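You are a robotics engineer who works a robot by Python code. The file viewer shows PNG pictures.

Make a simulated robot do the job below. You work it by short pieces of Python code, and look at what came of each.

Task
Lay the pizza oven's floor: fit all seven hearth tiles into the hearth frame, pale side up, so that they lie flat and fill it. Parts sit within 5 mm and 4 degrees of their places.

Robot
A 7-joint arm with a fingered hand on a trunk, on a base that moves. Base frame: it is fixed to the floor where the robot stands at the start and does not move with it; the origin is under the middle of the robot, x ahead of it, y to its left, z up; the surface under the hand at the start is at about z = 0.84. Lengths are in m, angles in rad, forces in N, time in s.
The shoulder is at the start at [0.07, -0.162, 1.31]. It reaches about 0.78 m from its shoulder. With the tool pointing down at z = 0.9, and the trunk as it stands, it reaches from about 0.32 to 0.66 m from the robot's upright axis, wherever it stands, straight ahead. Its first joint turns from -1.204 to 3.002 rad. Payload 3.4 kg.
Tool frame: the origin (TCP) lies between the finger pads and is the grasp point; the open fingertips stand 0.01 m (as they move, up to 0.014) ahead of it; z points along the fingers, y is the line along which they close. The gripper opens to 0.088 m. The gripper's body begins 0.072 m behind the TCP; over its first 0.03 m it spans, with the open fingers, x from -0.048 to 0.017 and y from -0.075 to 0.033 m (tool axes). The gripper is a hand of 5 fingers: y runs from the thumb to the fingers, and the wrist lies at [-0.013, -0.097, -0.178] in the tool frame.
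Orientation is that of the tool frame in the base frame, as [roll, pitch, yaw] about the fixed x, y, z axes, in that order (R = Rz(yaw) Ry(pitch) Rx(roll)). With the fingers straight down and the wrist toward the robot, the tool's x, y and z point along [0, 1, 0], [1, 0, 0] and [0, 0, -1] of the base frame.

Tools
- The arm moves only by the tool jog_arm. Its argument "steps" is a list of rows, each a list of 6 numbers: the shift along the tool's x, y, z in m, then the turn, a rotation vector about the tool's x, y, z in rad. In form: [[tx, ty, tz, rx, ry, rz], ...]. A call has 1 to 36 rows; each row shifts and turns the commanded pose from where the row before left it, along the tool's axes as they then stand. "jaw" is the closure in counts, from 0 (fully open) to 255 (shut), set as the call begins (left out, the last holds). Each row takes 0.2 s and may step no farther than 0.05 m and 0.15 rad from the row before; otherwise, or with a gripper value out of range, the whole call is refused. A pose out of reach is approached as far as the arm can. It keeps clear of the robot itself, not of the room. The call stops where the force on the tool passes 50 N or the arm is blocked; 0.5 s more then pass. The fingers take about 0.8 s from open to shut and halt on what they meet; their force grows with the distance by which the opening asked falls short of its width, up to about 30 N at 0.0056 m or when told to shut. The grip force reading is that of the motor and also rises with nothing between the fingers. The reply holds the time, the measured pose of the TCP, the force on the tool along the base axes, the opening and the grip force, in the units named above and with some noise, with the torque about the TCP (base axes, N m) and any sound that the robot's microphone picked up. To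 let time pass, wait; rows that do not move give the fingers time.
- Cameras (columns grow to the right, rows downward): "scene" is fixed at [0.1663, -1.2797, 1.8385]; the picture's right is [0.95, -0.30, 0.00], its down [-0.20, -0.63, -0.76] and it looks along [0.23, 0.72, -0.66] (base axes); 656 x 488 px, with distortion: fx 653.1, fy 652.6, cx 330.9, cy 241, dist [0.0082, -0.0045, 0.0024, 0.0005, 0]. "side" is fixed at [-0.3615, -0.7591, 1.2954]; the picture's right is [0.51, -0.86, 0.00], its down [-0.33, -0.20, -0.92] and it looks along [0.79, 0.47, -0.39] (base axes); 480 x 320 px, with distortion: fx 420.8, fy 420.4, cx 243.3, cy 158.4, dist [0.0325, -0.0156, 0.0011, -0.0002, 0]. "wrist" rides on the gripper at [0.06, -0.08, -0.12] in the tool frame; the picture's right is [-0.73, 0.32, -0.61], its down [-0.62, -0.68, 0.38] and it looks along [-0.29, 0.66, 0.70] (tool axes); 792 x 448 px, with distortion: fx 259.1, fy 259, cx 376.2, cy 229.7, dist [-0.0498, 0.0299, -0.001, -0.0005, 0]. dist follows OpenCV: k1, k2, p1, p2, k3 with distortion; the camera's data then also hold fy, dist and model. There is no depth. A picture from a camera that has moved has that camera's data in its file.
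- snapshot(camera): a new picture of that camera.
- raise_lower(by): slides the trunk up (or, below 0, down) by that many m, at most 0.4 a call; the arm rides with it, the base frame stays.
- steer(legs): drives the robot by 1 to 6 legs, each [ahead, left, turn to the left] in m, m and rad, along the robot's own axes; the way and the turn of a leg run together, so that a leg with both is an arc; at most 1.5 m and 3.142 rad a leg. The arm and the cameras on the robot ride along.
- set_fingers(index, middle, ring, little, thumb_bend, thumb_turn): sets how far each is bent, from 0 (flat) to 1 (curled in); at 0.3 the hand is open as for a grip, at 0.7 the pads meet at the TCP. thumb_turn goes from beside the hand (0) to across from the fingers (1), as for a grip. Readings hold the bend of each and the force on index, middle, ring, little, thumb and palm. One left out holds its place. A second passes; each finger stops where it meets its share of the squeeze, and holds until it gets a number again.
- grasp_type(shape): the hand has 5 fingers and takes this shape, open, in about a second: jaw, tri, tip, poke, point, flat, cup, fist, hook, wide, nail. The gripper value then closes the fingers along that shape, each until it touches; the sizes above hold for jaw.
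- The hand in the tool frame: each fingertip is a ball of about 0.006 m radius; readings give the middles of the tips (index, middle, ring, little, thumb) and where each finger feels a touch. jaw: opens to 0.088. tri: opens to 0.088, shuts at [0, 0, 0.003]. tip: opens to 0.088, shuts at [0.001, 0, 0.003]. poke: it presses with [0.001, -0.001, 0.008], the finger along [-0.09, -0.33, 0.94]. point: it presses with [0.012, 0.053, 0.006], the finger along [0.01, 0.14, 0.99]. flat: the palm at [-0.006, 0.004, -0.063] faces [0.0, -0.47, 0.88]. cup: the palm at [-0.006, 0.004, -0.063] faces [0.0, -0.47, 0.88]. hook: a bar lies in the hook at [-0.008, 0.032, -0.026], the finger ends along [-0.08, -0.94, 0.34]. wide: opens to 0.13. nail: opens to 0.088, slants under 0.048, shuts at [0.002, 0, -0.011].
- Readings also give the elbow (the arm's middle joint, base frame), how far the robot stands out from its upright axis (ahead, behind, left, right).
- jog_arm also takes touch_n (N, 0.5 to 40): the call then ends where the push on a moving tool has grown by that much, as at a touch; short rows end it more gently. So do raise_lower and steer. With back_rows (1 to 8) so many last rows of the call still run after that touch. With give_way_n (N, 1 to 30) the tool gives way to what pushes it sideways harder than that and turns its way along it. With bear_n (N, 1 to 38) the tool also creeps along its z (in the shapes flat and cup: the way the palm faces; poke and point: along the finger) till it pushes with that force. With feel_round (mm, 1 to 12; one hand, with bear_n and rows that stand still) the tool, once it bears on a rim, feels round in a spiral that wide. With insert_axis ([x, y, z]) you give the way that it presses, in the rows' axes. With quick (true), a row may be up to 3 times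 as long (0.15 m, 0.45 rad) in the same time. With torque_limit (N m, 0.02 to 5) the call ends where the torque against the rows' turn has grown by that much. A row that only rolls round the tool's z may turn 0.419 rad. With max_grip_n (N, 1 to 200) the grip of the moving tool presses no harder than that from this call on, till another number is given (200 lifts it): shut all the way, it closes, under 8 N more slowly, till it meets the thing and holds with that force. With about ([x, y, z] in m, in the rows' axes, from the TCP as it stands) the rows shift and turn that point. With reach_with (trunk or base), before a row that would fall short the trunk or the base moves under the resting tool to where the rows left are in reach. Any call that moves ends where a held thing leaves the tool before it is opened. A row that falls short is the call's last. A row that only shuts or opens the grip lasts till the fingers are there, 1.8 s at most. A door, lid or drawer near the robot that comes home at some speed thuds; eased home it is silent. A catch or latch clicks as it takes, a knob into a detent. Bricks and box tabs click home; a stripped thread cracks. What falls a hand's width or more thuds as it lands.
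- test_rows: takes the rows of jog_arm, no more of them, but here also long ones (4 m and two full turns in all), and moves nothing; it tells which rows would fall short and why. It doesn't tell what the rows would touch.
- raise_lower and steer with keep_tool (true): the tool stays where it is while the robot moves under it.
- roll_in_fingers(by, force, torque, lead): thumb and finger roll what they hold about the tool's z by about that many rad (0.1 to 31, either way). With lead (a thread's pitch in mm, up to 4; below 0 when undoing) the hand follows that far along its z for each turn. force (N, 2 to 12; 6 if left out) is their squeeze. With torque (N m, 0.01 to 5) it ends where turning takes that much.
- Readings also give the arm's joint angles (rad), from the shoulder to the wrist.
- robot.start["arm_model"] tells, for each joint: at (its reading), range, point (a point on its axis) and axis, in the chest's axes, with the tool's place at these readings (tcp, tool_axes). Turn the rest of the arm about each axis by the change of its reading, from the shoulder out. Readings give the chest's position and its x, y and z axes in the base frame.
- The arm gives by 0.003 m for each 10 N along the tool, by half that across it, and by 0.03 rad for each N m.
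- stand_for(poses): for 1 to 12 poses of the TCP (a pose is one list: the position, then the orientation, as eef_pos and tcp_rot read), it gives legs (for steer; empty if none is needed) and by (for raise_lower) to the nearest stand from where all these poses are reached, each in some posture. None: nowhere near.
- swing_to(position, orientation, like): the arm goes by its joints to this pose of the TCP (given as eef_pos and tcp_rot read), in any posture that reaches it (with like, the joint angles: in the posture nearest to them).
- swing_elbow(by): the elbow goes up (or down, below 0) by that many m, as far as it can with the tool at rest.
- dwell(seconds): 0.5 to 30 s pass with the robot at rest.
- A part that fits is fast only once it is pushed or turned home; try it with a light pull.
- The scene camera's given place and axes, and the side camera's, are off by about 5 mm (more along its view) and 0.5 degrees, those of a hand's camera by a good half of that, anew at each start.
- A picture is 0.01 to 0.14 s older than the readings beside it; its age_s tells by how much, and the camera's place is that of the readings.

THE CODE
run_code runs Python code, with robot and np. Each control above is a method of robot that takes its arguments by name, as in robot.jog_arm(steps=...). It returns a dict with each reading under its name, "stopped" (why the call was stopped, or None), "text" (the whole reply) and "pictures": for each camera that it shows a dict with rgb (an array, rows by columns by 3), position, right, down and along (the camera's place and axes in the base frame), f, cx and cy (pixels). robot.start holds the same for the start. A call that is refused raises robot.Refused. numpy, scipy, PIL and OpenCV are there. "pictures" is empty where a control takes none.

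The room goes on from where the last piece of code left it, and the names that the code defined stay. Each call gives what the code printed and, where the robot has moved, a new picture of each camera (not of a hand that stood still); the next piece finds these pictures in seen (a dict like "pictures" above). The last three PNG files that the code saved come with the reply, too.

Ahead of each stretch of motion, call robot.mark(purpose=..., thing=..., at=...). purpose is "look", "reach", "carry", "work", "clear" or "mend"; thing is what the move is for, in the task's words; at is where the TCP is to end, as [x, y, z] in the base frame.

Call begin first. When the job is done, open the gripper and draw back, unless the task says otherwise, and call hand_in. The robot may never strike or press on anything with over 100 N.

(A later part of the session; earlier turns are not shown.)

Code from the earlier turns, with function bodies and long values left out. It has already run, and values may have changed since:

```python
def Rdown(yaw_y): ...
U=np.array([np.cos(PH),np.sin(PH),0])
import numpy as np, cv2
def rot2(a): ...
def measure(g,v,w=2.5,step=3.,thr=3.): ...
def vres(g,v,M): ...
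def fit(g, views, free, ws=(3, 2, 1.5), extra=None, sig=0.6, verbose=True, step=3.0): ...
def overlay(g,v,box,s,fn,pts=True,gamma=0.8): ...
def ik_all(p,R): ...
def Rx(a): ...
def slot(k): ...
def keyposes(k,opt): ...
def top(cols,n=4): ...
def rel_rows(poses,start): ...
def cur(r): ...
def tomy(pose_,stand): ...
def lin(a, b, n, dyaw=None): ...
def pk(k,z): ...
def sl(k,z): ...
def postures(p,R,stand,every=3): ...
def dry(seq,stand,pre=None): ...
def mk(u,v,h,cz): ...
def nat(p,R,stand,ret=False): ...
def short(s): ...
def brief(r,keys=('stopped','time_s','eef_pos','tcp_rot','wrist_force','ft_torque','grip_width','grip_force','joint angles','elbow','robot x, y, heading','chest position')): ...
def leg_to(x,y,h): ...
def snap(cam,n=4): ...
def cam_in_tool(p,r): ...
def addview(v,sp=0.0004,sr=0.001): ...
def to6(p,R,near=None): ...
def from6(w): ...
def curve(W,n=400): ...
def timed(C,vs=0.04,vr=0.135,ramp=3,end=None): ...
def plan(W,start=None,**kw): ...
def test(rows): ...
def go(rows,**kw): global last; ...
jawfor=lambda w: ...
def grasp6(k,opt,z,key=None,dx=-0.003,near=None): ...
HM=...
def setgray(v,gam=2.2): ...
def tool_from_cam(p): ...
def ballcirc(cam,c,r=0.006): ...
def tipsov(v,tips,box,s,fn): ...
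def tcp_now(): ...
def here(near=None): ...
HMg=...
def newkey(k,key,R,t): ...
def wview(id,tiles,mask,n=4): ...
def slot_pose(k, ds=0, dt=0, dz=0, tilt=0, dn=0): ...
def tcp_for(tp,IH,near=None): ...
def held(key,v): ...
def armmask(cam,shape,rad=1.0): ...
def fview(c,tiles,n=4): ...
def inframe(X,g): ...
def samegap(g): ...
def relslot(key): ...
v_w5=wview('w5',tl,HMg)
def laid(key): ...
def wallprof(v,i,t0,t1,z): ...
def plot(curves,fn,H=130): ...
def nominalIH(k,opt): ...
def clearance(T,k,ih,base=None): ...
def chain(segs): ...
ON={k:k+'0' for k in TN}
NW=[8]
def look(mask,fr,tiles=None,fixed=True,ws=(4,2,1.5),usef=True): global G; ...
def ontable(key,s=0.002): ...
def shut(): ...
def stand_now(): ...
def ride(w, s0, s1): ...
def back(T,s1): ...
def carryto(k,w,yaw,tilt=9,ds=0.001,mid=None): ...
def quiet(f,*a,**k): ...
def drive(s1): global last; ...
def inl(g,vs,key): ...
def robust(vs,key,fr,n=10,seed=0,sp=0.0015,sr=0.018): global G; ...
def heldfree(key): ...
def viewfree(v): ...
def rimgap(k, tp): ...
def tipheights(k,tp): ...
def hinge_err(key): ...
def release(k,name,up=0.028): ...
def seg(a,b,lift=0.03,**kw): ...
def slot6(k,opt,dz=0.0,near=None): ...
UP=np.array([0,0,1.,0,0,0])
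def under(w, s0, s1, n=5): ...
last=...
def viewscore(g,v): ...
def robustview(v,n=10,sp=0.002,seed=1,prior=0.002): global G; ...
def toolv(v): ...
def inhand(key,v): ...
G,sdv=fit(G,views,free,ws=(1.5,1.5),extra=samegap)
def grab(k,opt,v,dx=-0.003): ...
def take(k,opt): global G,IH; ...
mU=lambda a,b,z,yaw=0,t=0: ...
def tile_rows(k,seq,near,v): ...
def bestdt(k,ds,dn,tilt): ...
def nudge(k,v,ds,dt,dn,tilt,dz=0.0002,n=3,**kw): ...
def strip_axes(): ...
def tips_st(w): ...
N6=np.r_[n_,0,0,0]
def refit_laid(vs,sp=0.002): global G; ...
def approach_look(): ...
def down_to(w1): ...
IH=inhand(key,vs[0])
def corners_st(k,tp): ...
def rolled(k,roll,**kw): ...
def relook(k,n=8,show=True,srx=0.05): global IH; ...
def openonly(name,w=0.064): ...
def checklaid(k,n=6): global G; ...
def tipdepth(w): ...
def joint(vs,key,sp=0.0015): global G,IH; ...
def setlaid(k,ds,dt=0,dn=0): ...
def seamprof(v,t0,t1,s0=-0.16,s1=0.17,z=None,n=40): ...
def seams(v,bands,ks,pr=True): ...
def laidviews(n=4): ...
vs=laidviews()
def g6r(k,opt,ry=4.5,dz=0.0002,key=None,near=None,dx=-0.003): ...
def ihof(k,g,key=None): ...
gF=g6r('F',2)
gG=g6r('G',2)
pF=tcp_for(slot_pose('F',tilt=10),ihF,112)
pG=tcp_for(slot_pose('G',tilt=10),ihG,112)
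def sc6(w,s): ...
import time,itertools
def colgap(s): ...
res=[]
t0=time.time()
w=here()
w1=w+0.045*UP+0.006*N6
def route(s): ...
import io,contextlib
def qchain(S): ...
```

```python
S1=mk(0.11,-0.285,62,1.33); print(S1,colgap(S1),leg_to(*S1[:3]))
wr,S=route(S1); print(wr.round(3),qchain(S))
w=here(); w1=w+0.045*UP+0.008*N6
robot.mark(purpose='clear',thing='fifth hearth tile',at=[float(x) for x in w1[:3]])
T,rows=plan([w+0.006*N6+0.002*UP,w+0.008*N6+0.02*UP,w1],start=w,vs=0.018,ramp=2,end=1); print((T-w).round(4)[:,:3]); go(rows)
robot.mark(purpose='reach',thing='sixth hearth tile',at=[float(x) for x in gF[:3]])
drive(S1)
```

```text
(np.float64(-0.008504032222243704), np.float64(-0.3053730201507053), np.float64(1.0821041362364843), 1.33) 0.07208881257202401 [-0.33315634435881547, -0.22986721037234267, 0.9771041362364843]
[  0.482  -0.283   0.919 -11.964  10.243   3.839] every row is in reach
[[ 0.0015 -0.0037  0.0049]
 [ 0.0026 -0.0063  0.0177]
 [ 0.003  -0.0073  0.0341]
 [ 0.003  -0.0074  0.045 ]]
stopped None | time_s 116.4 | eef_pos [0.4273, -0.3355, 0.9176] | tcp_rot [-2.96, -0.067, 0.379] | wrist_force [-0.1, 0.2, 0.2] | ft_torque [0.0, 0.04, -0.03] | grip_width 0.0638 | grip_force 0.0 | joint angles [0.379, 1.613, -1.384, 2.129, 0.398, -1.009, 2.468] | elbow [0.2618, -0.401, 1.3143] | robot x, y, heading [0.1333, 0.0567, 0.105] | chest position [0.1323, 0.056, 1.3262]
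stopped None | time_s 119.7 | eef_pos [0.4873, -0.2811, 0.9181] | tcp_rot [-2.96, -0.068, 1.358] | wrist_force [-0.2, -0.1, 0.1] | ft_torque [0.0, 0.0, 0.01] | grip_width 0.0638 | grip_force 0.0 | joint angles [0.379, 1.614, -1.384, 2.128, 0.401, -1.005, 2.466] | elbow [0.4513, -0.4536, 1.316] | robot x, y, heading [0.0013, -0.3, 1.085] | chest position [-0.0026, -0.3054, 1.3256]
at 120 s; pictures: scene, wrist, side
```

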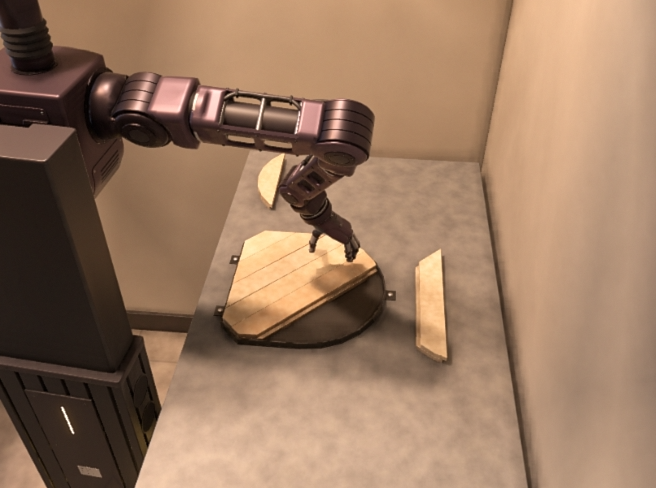

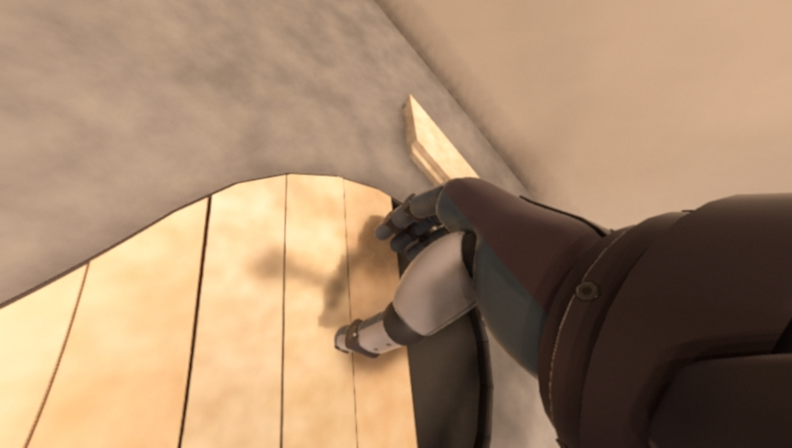

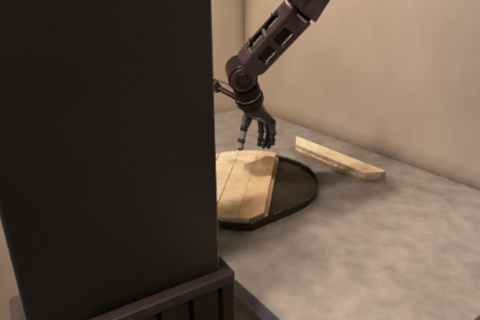

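```python
_fview=fview
def fview(c,tiles,n=4):
    v=_fview(c,tiles,n)
    m=v['mask'].copy()
    if c=='sd': m[:,:223]=True; m[250:,:245]=True
    v['mask']=m; return v
print(vs[2]['mask'].dtype,vs[2]['mask'].mean(),HM.mean())
vs=laidviews()
seams(vs[0],[(0.10,0.13),(0.07,0.10),(0.04,0.07),(0.0,0.03)],'ABCDE')
seams(vs[1],[(0.08,0.14),(0,0.06),(-0.10,-0.04),(-0.15,-0.11)],'ABCDE')
overlay(G,vs[0],(0,60,560,448),2.5,'a.png',gamma=0.8)
w=here(); aF=gF+0.035*UP; d=aF-w
T1,rows1=plan([np.r_[w[:2]+0.5*d[:2],0.922,w[3:]+0.6*d[3:]],np.r_[w[:2]+0.92*d[:2],0.91,aF[3:]],aF],start=w,vs=0.035); print(T1.round(3))
print(chain([T1,np.array([gF]),seg(gF,pF,lift=0.06)[0],seg(pF,gG,lift=0.06)[0],seg(gG,pG,lift=0.06)[0]]))
```

```text
uint8 0.08169921875 0.27758049242424243
scores [256, 256, 256, 256, 256, 256] view [0.1, -0.6, -0.8, -1.8, 0.9, -0.0]
wr (0.1, 0.13) B-1.7|C-1.4 w1.9 d158 ; C-1.5|D-1.7 w1.4 d54 ; D-2.6|E-1.3 w2.0 d23
wr (0.07, 0.1) A-1.3|B-2.2 w1.0 d28 ; B-1.8|C-1.5 w1.9 d174 ; C-1.6|D-1.6 w1.6 d62 ; D-2.8|E-1.2 w2.3 d33
wr (0.04, 0.07) A-1.4|B-2.3 w1.0 d89 ; B-1.9|C-1.8 w1.7 d168 ; C-1.8|D-1.8 w1.6 d81 ; D-2.2|E-1.3 w1.6 d21
wr (0.0, 0.03) B-1.9|C-2.0 w1.5 d159 ; C-2.0|D-2.0 w1.6 d94 ; D-4.5|E+3.7 w8.9 d36
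sc (0.08, 0.14) C-3.1|D-1.1 w3.6 d10 ; D-3.5|E+2.5 w6.7 d24
sc (0, 0.06) A-3.1|B-0.2 w4.8 d9 ; B-3.3|C-0.4 w4.5 d42 ; C-3.2|D-0.5 w4.3 d26 ; D-4.2|E-0.9 w4.0 d13
sc (-0.1, -0.04) B-3.1|C-0.6 w4.1 d26 ; C-3.4|D-0.9 w4.1 d39 ; D-4.1|E-0.8 w4.0 d14
sc (-0.15, -0.11) C-3.6|D-1.1 w4.1 d40 ; D-4.1|E-1.2 w3.6 d14
[[  0.493  -0.288   0.919 -12.407  10.016   3.937]
 [  0.506  -0.299   0.919 -13.394   9.054   3.991]
 [  0.527  -0.316   0.919 -14.84    7.644   4.071]
 [  0.551  -0.336   0.918 -16.473   6.052   4.16 ]
 [  0.575  -0.356   0.917 -18.043   4.521   4.246]
 [  0.599  -0.376   0.914 -19.537   3.065   4.328]
 [  0.623  -0.396   0.911 -20.93    1.706   4.404]
 [  0.643  -0.413   0.906 -21.991   0.671   4.462]
 [  0.656  -0.424   0.901 -22.547   0.129   4.493]
 [  0.662  -0.43    0.897 -22.68    0.      4.5  ]]
segment ends at rows [5, 6, 15, 25, 34]
every row is in reach
at 120 s; pictures: scene, wrist, side, a.png
```

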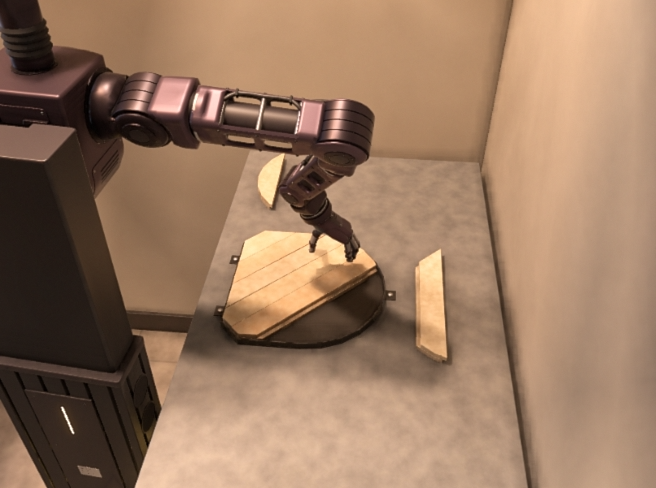

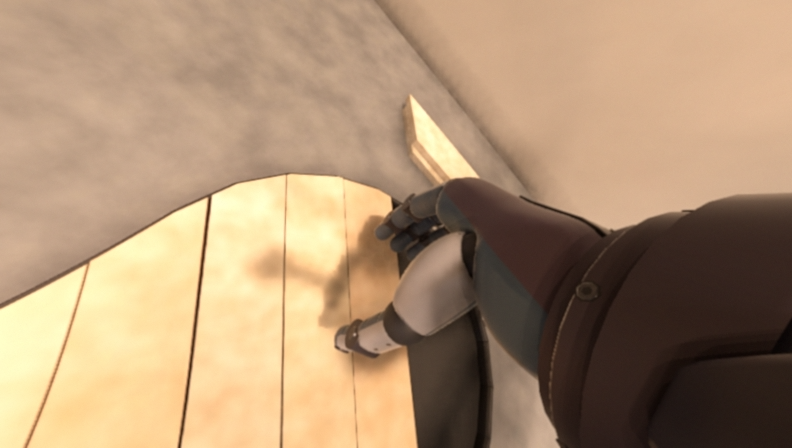

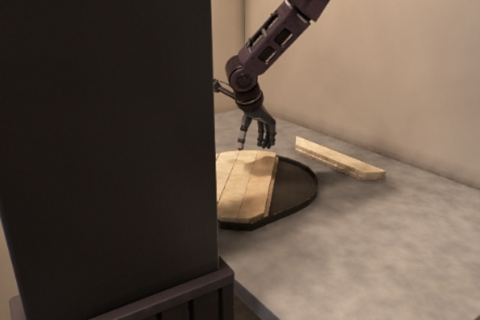

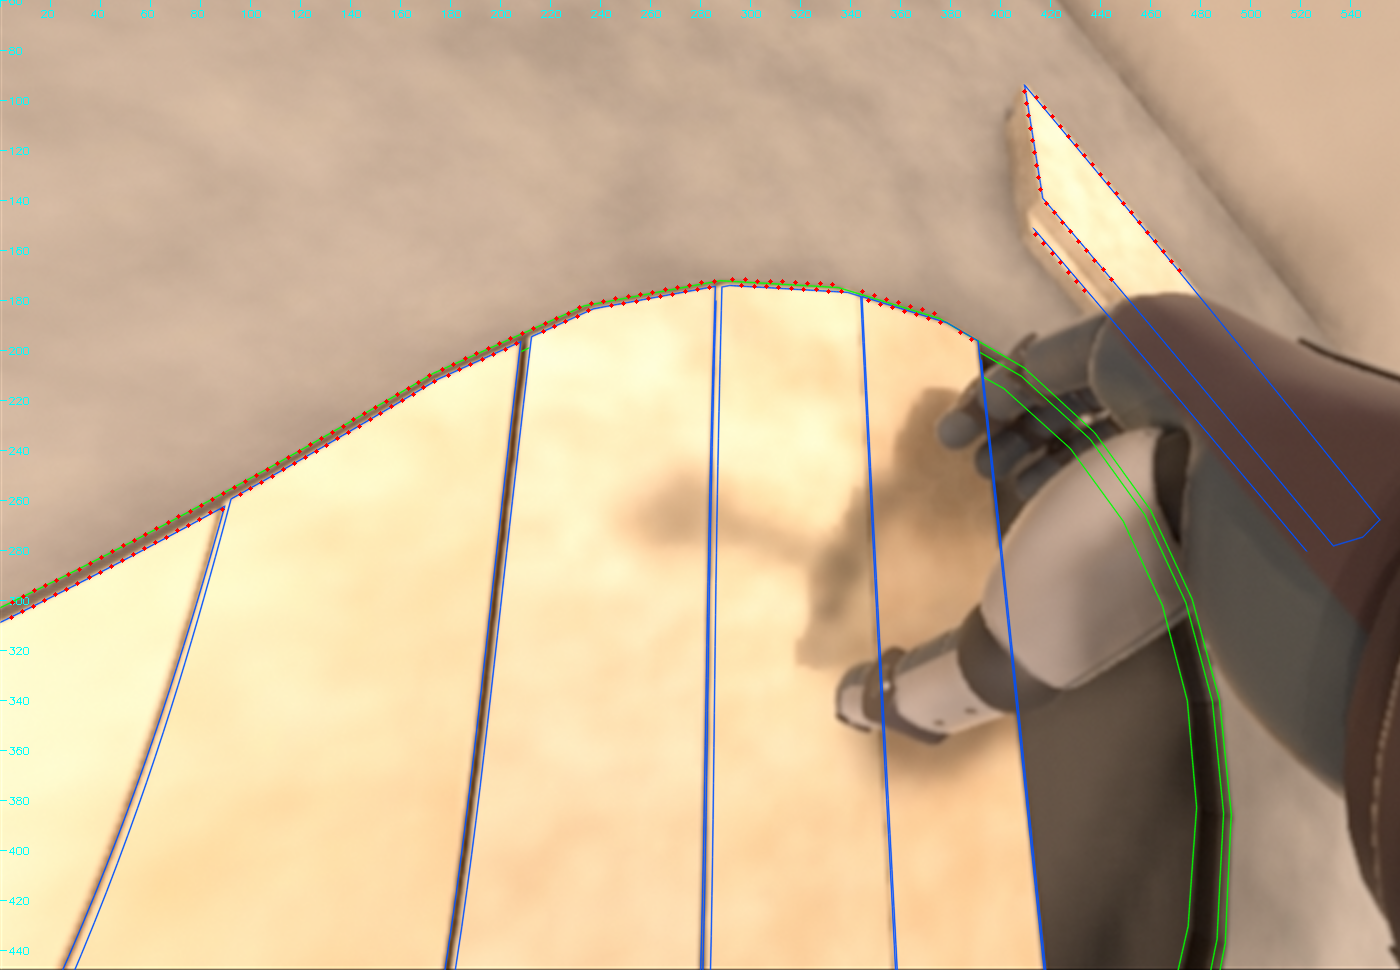

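```python
setlaid('D',-0.0019,0,-0.15); setlaid('E',-0.0021,0,-0.15); refit_laid(vs,sp=0.0008)
go(rows1,jaw=jawfor(0.066))
v=approach_look(); print((to6(*toolv(v))-aF).round(4))
```

```text
w44 330 mad 0.12; sc 268 mad 0.17; sd 113 mad 0.08; 
A9 ds,dt,dz mm [-1.   0.3  0. ] rot(n,t,z) deg [ 0.   0.  -0.3]
B9 ds,dt,dz mm [-1.6 -0.   0. ] rot(n,t,z) deg [ 0.    0.   -0.07]
C9 ds,dt,dz mm [-1.2  0.3  0. ] rot(n,t,z) deg [ 0.    0.   -0.18]
D9 ds,dt,dz mm [-1.6 -0.5  0. ] rot(n,t,z) deg [ 0.   0.  -0.1]
E9 ds,dt,dz mm [-1.7 -1.2  0. ] rot(n,t,z) deg [ 0.    0.   -0.11]
stopped None | time_s 122.2 | eef_pos [0.6633, -0.4284, 0.897] | tcp_rot [-3.138, -0.08, 1.179] | wrist_force [0.3, 1.0, 0.0] | ft_torque [-0.01, 0.0, -0.01] | grip_width 0.0656 | grip_force 0.1 | joint angles [0.279, 1.6, -1.484, 1.389, 0.4, -0.466, 2.536] | elbow [0.4447, -0.4556, 1.3062] | robot x, y, heading [0.0013, -0.3001, 1.085] | chest position [-0.0023, -0.3055, 1.3256]
scores [295, 295, 295, 295, 295, 295, 295, 295, 295, 272] view [-0.9, -0.7, -0.2, -0.9, 0.3, -2.5]
[ 0.0009  0.0001  0.0003  0.1461  0.4753 -0.0179]
at 122 s; pictures: scene, wrist, side, a.png
```

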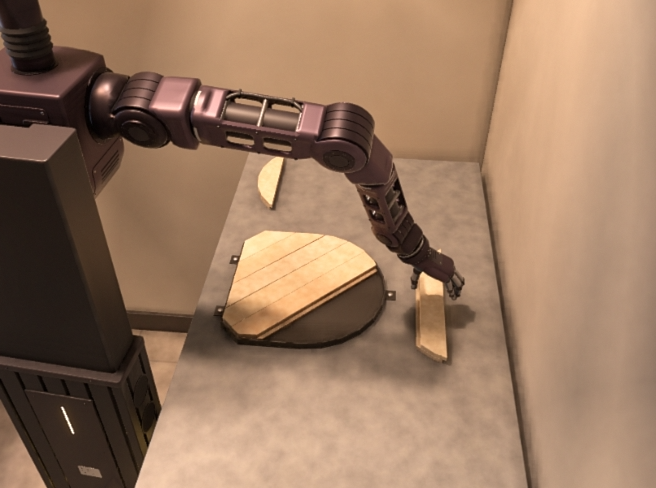

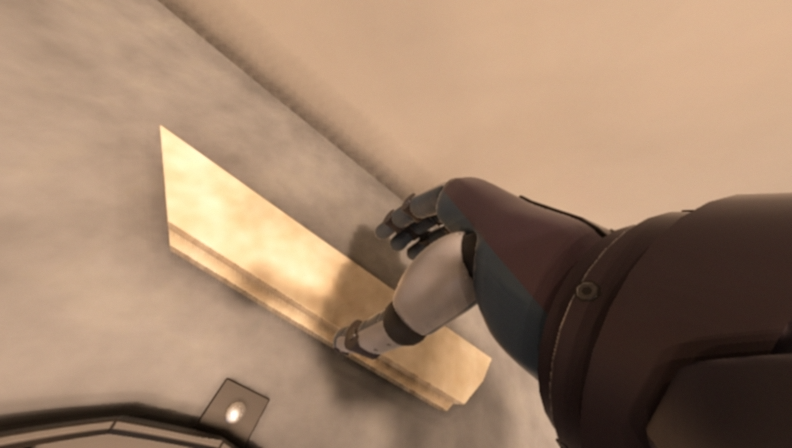

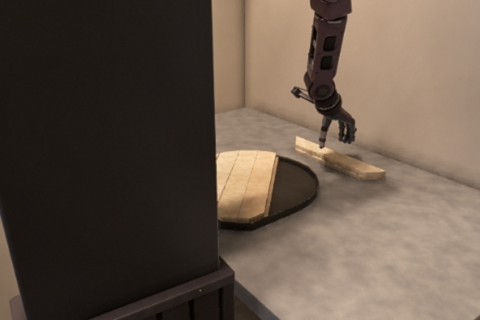

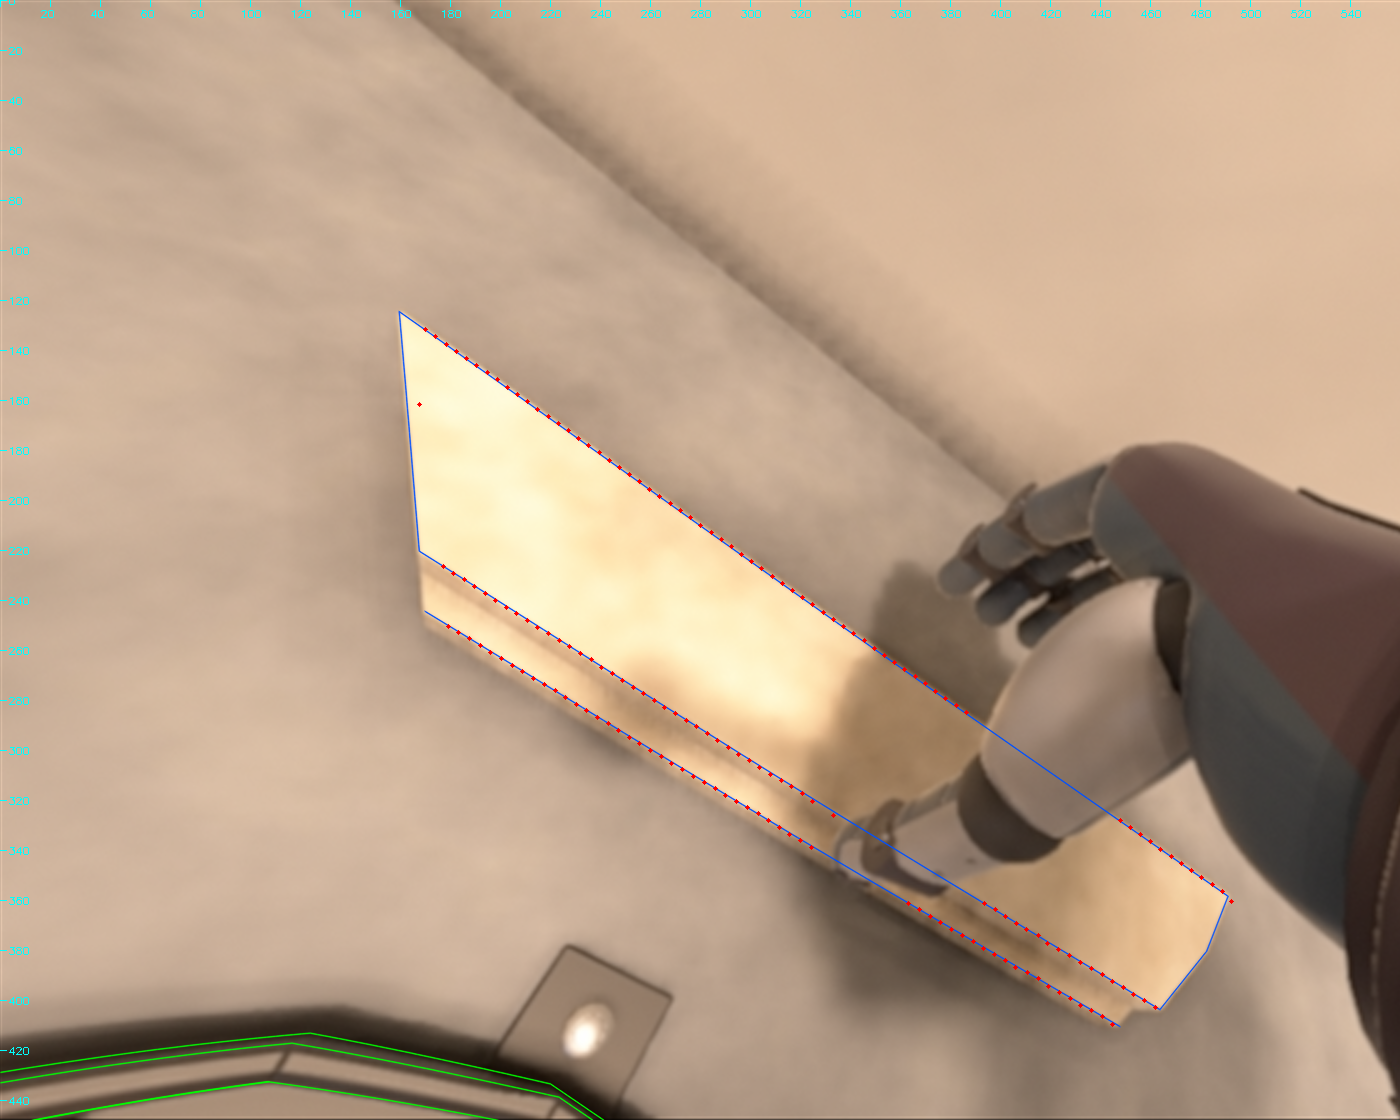

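```python
def byedge(g,v,w):
    M=measure(g,v,w); r=vres(g,v,M); d={}
    for x,m in zip(r,M): d.setdefault(str(m[0]),[]).append(x)
    return {k:(len(x),round(float(np.median(x)),2)) for k,x in d.items()}
M=measure(G,v,4); print(M[0]); print(byedge(G,v,4))
fr={'%s_%d'%(v['id'],i):(0,0.002) for i in range(6)}
g2,_=fit(dict(G),[v],fr,ws=(4,3,3)); print([round(g2[k]*1000,1) for k in fr]); print(byedge(g2,v,3))
overlay(g2,v,(100,100,540,448),3.2,'a.png',gamma=0.7)
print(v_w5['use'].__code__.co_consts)
```

```text
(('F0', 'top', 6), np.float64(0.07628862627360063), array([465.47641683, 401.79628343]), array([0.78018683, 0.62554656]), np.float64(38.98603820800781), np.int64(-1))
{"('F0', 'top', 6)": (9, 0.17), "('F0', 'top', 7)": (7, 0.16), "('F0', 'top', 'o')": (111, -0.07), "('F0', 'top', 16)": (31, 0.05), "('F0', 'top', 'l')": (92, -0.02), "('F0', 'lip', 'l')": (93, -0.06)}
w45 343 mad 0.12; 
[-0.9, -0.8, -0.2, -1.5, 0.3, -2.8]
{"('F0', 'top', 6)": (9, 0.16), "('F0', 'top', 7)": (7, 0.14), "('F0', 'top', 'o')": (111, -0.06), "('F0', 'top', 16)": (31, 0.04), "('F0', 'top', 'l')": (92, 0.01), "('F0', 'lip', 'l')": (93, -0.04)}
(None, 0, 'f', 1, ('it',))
at 122 s; pictures: a.png
```

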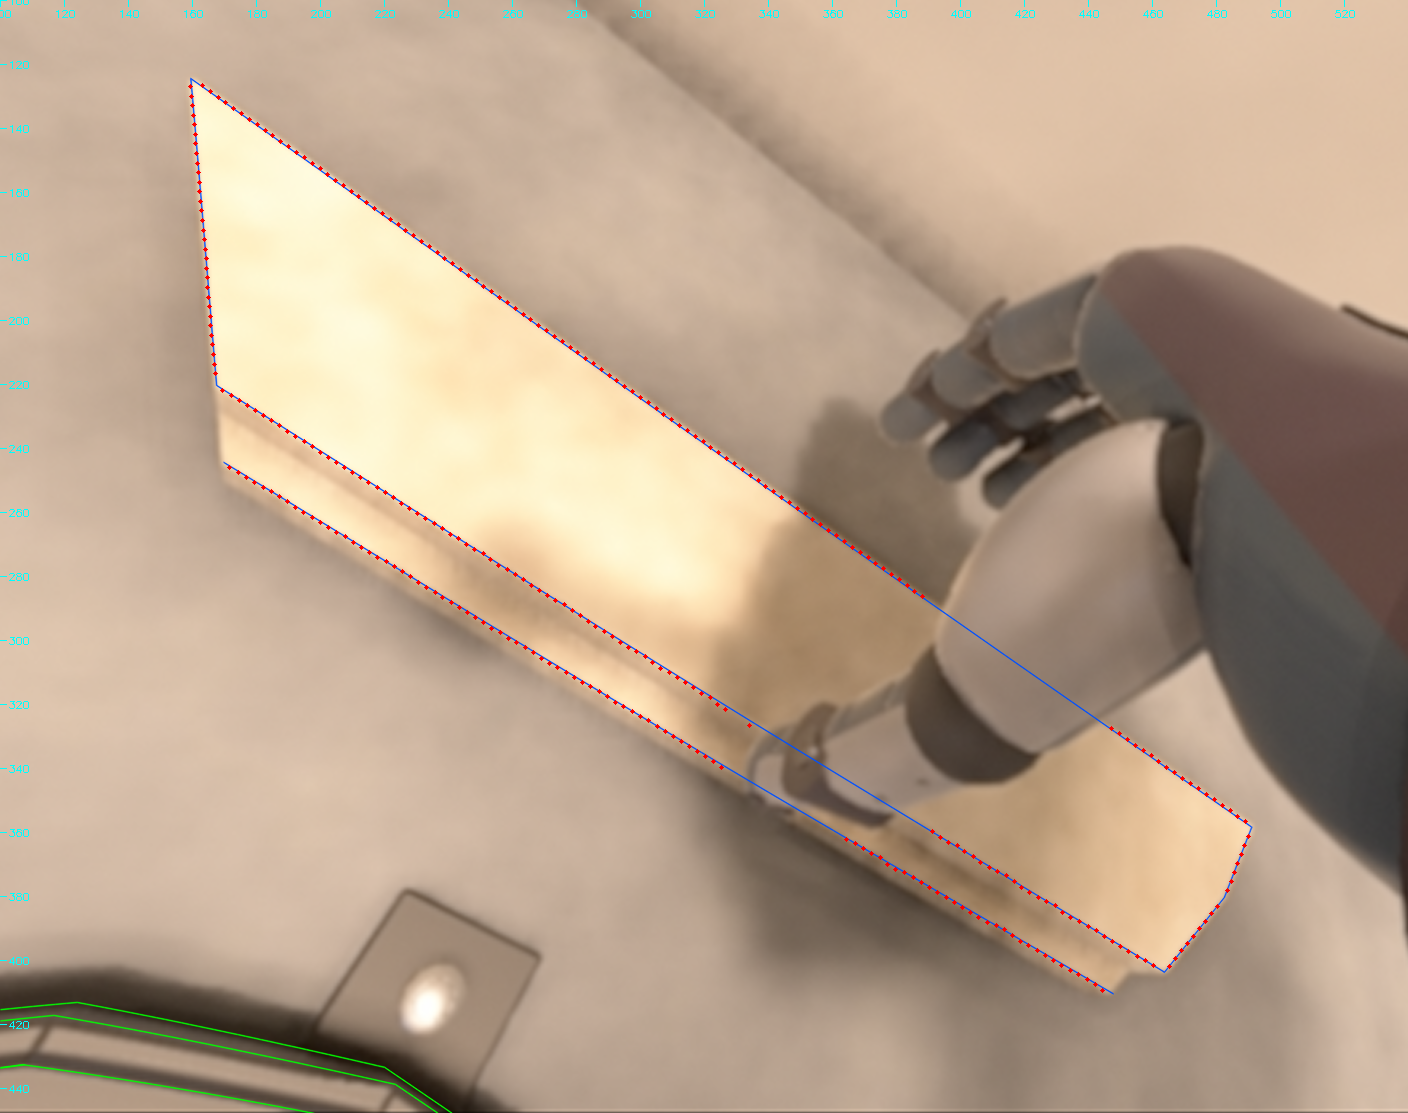

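```python
G=g2
def grab2(k,g6,v):
    wv=to6(*toolv(v),g6[3]); up_=g6.copy(); up_[2]=(wv[2]+g6[2])/2+0.004; print('to go',(g6-wv).round(4))
    T,rows=plan([up_,g6],start=wv,vs=0.016,ramp=1,end=2)
    go(rows); id='w%d'%NW[0]; NW[0]+=1
    v2=wview(id,list(ON.values()),HMg|HM,n=3); v2['close']=True; v2['use']=v_w5['use']; robustview(v2,n=6)
    w2=to6(*toolv(v2),g6[3]); e=w2-g6; print('error mm (tool axes)',(Rdown(g6[3]).T@e[:3]*1000).round(1),e[3:].round(2),last['finger forces'],'depths',tipdepth(w2))
    return w2
gF=g6r('F',2,dz=0.0001); gF[:3]+=Rdown(gF[3])[:,1]*0.0005
w2=grab2('F',gF,v)
```

```text
to go [-0.0005 -0.0003 -0.0354 -0.1402 -0.5085  0.0386]
stopped None | time_s 123.3 | eef_pos [0.6634, -0.4288, 0.8613] | tcp_rot [3.133, -0.08, 1.17] | wrist_force [-0.7, 0.0, 0.2] | ft_torque [-0.01, 0.0, -0.03] | grip_width 0.0656 | grip_force 0.0 | joint angles [0.257, 1.485, -1.491, 1.271, 0.328, -0.463, 2.616] | elbow [0.4464, -0.4458, 1.2738] | robot x, y, heading [0.0013, -0.3001, 1.085] | chest position [-0.0023, -0.3054, 1.3256]
scores [295, 295, 295, 295, 295, 10] view [0.2, -0.8, 0.3, -1.8, 1.6, -1.6]
error mm (tool axes) [ 0.8 -0.3  0.1] [-0.34 -0.4   0.05] [0.0, 0.0, 0.1, 0.0, 0.1, 0.0] depths [ 3.4  3.5  1.6 -7.5  3.2]
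at 123 s; pictures: scene, wrist, side
```

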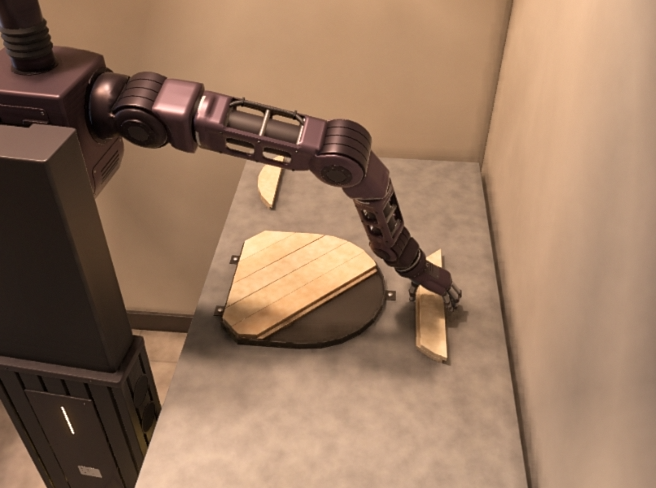

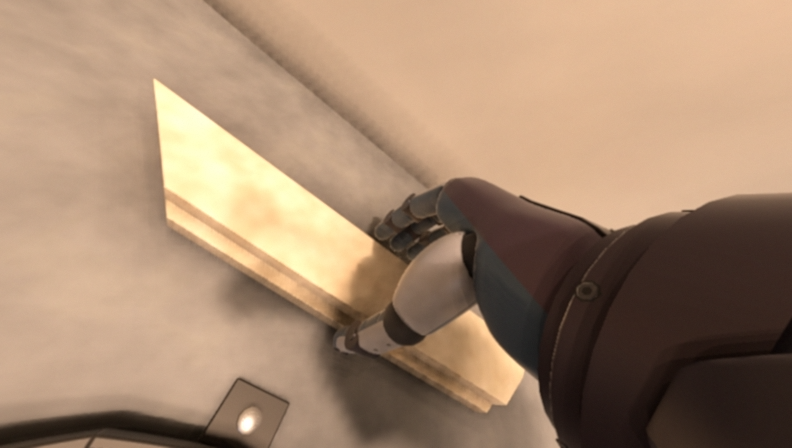

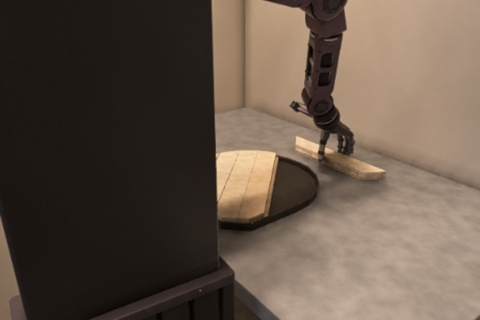

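```python
go([[0]*6,[0]*6],jaw=255); print(last['finger forces'],last['fingertips'],last['touch'])
v=take('F',2); overlay(G,v,(0,0,560,448),2.5,'a.png',gamma=0.7)
for tl in (9.5,10.5,11.5): print(tl,tipheights('F',slot_pose('F',tilt=tl)),rimgap('F',slot_pose('F',tilt=tl,ds=-0.002)))
w=here(); tg=tcp_for(slot_pose('F',ds=-0.002,dz=0.026,tilt=10),IH,112); d=tg-w; print(tg.round(4))
T,rows=plan([w+0.04*UP,np.r_[w[:2]+0.1*d[:2],0.925,w[3:]+0.06*d[3:]],np.r_[w[:2]+0.88*d[:2],0.925,w[3:]+0.92*d[3:]],tg],start=w,vr=0.12,ramp=4)
print(len(rows),test(rows)); print(np.c_[T,clearance(T,'F',IH)].round(3))
pF=tcp_for(slot_pose('F',ds=-0.002,dz=-0.003,tilt=10),IH,112); print(chain([T,np.array([pF,pF+0.012*N6,pF-0.012*N6])]))
```

```text
stopped None | time_s 124.9 | eef_pos [0.6629, -0.4288, 0.8617] | tcp_rot [3.133, -0.083, 1.174] | wrist_force [-0.9, -0.2, 0.2] | ft_torque [0.01, 0.03, 0.12] | grip_width 0.0378 | grip_force 29.6 | joint angles [0.255, 1.487, -1.491, 1.272, 0.323, -0.461, 2.62] | elbow [0.4464, -0.4458, 1.2738] | robot x, y, heading [0.0013, -0.3001, 1.087] | chest position [-0.0027, -0.3054, 1.3256]
[14.9, 8.8, 4.2, 0.0, 29.0, 0.1] [[0.0057, 0.0283, 0.0029], [-0.0091, 0.0288, 0.0027], [-0.0233, 0.029, 0.0], [-0.0361, 0.0235, -0.0098], [-0.0007, -0.0283, 0.0032]] [[0.0047, 0.0249, 0.0027], [-0.0087, 0.0247, 0.0037], [-0.0228, 0.0251, -0.0005], None, [0.0, -0.0237, 0.0029]]
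scores [293, 293, 293, 293, 293, 293] view [-1.4, 0.4, 0.5, -2.0, 1.8, -3.1]
w47 352 mad 0.13; 
in hand [-0.0055 -0.0057  0.0209] [ 4.71 -0.48  0.08]
9.5 [ 1.1  0.2  1.7  9.4 -9.5] {0: np.float64(2.2), 5: np.float64(2.2), 6: np.float64(2.1), 7: np.float64(2.3), 16: np.float64(2.2)}
10.5 [ 2.1  1.2  2.7 10.2 -9.5] {0: np.float64(2.1), 5: np.float64(2.1), 6: np.float64(2.0), 7: np.float64(2.2), 16: np.float64(2.0)}
11.5 [ 3.1  2.2  3.7 11.1 -9.5] {0: np.float64(1.9), 5: np.float64(1.9), 6: np.float64(1.9), 7: np.float64(2.2), 16: np.float64(1.9)}
[  0.4539  -0.387    0.897  112.6121 -10.4857   4.6758]
24 every row is in reach
[[  0.662  -0.429   0.872 -22.754  -0.503   4.796   0.133   0.434   0.851   0.528]
 [  0.66   -0.429   0.89  -21.543  -0.592   4.795   0.132   0.434   0.868   0.528]
 [  0.652  -0.427   0.904 -17.062  -0.922   4.791   0.128   0.434   0.882   0.529]
 [  0.642  -0.425   0.911 -11.031  -1.367   4.786   0.122   0.436   0.889   0.532]
 [  0.631  -0.423   0.915  -4.246  -1.868   4.78    0.116   0.441   0.893   0.536]
 [  0.621  -0.421   0.917   2.54   -2.368   4.774   0.111   0.447   0.895   0.516]
 [  0.611  -0.419   0.919   9.325  -2.868   4.768   0.106   0.456   0.896   0.494]
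 [  0.601  -0.417   0.92   16.11   -3.369   4.762   0.103   0.467   0.897   0.472]
 [  0.591  -0.415   0.921  22.896  -3.869   4.756   0.101   0.479   0.898   0.451]
 [  0.581  -0.413   0.922  29.681  -4.37    4.749   0.101   0.494   0.898   0.431]
 [  0.571  -0.411   0.922  36.466  -4.87    4.743   0.103   0.51    0.898   0.412]
 [  0.561  -0.409   0.922  43.251  -5.37    4.737   0.107   0.527   0.898   0.395]
 [  0.552  -0.407   0.922  50.037  -5.871   4.731   0.113   0.546   0.898   0.377]
 [  0.542  -0.405   0.922  56.822  -6.371   4.725   0.121   0.566   0.898   0.359]
 [  0.532  -0.403   0.922  63.607  -6.872   4.719   0.131   0.586   0.897   0.334]
 [  0.522  -0.401   0.921  70.393  -7.372   4.713   0.144   0.591   0.896   0.311]
 [  0.512  -0.399   0.92   77.178  -7.872   4.707   0.159   0.576   0.894   0.29 ]
 [  0.502  -0.397   0.918  83.963  -8.373   4.701   0.176   0.56    0.892   0.271]
 [  0.491  -0.395   0.916  90.748  -8.873   4.695   0.195   0.546   0.89    0.255]
 [  0.481  -0.392   0.913  97.534  -9.374   4.689   0.214   0.533   0.887   0.242]
 [  0.471  -0.39    0.909 103.565  -9.819   4.684   0.232   0.523   0.883   0.233]
 [  0.463  -0.389   0.904 108.089 -10.152   4.68    0.245   0.516   0.878   0.227]
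 [  0.457  -0.388   0.9   111.104 -10.375   4.677   0.255   0.512   0.874   0.224]
 [  0.454  -0.387   0.897 112.612 -10.486   4.676   0.26    0.51    0.87    0.222]]
segment ends at rows [24, 27]
every row is in reach
at 125 s; pictures: scene, wrist, side, a.png
```

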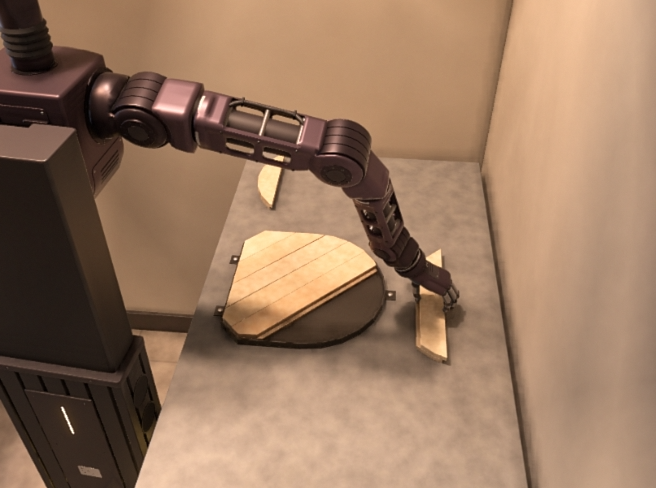

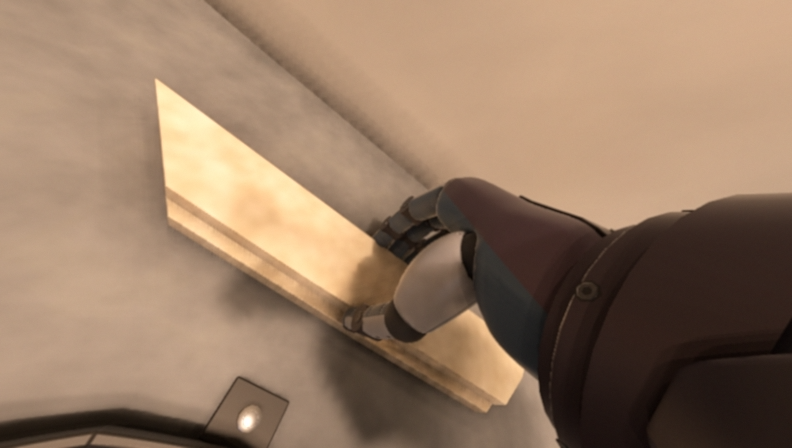

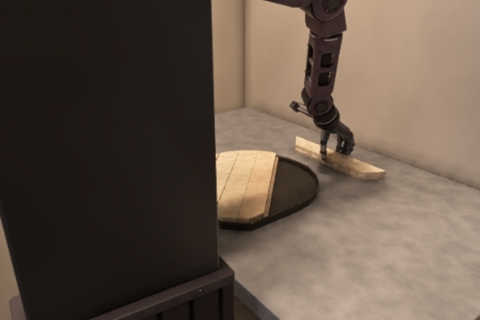

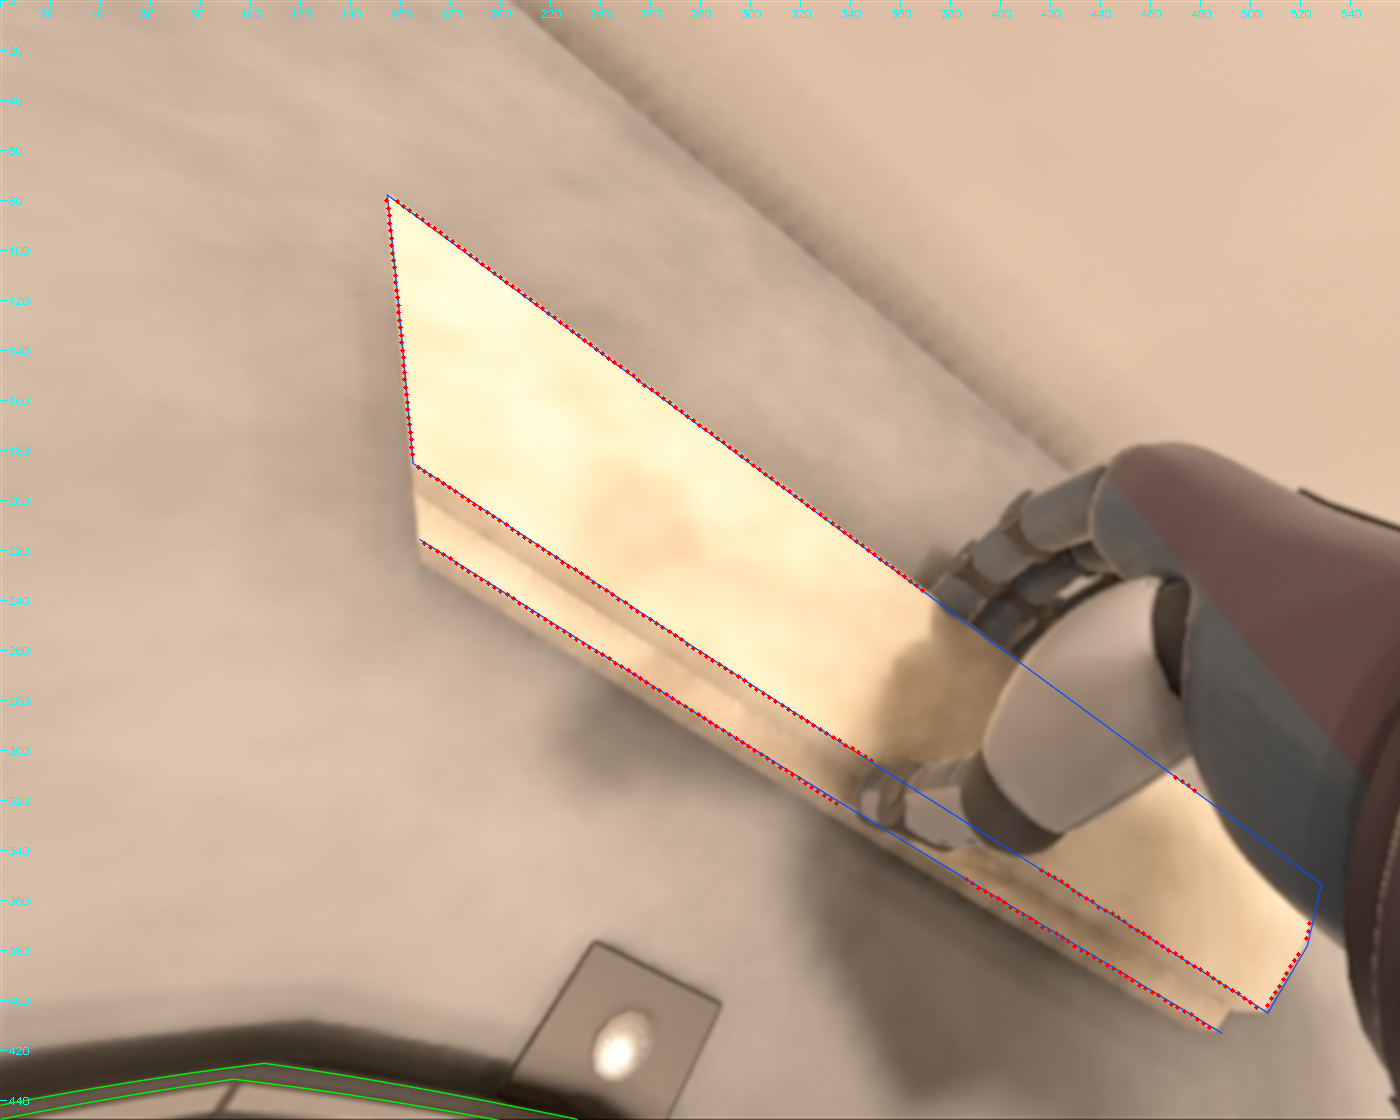

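```python
robot.mark(purpose='carry',thing='sixth hearth tile',at=[float(x) for x in tcp_for(slot_pose('F',ds=-0.002,tilt=10),IH,112)[:3]])
go(rows); print(last['finger forces'],last['fingertips'],last['touch'])
vs=relook('F',n=12)
```

```text
stopped None | time_s 131.0 | eef_pos [0.4536, -0.3877, 0.8964] | tcp_rot [2.963, -0.082, -2.74] | wrist_force [-0.4, 0.6, -6.7] | ft_torque [0.01, 0.06, -0.01] | grip_width 0.0345 | grip_force 29.9 | joint angles [2.187, 2.309, -2.543, 1.358, -1.031, 1.255, 1.246] | elbow [0.3127, -0.5601, 1.1922] | robot x, y, heading [0.0013, -0.3001, 1.085] | chest position [-0.0023, -0.3067, 1.3269]
[15.0, 9.1, 4.6, 0.0, 29.9, 0.1] [[0.0064, 0.0283, 0.0036], [-0.0095, 0.0281, 0.0042], [-0.0229, 0.0277, 0.0002], [-0.036, 0.0243, -0.0104], [-0.0016, -0.0281, 0.0029]] [[0.0055, 0.0254, 0.0024], [-0.0099, 0.0254, 0.0038], [-0.0228, 0.0249, -0.0004], None, [-0.0018, -0.0231, 0.0037]]
scores [370, 370, 370, 370, 370, 370, 370, 370, 363, 363, 363, 320]
w48 389 mad 0.15; sc 137 mad 0.12; sd 69 mad 0.14; 
in hand [-0.0061 -0.0051  0.0222] change mm [-0.7  0.7  1.3] [0.24 0.15 0.06] view [-0.6, 0.6, 0.0, -0.1, 0.8, -0.3]
F2 hinge ds,dt,dz mm [-2.  -0.9 24.8] yaw -0.00 roll 0.18 tilt 9.76 rim None tips [26.7 24.7 27.5 36.2 16.8]
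at 131 s; pictures: scene, wrist, side, a.png
```

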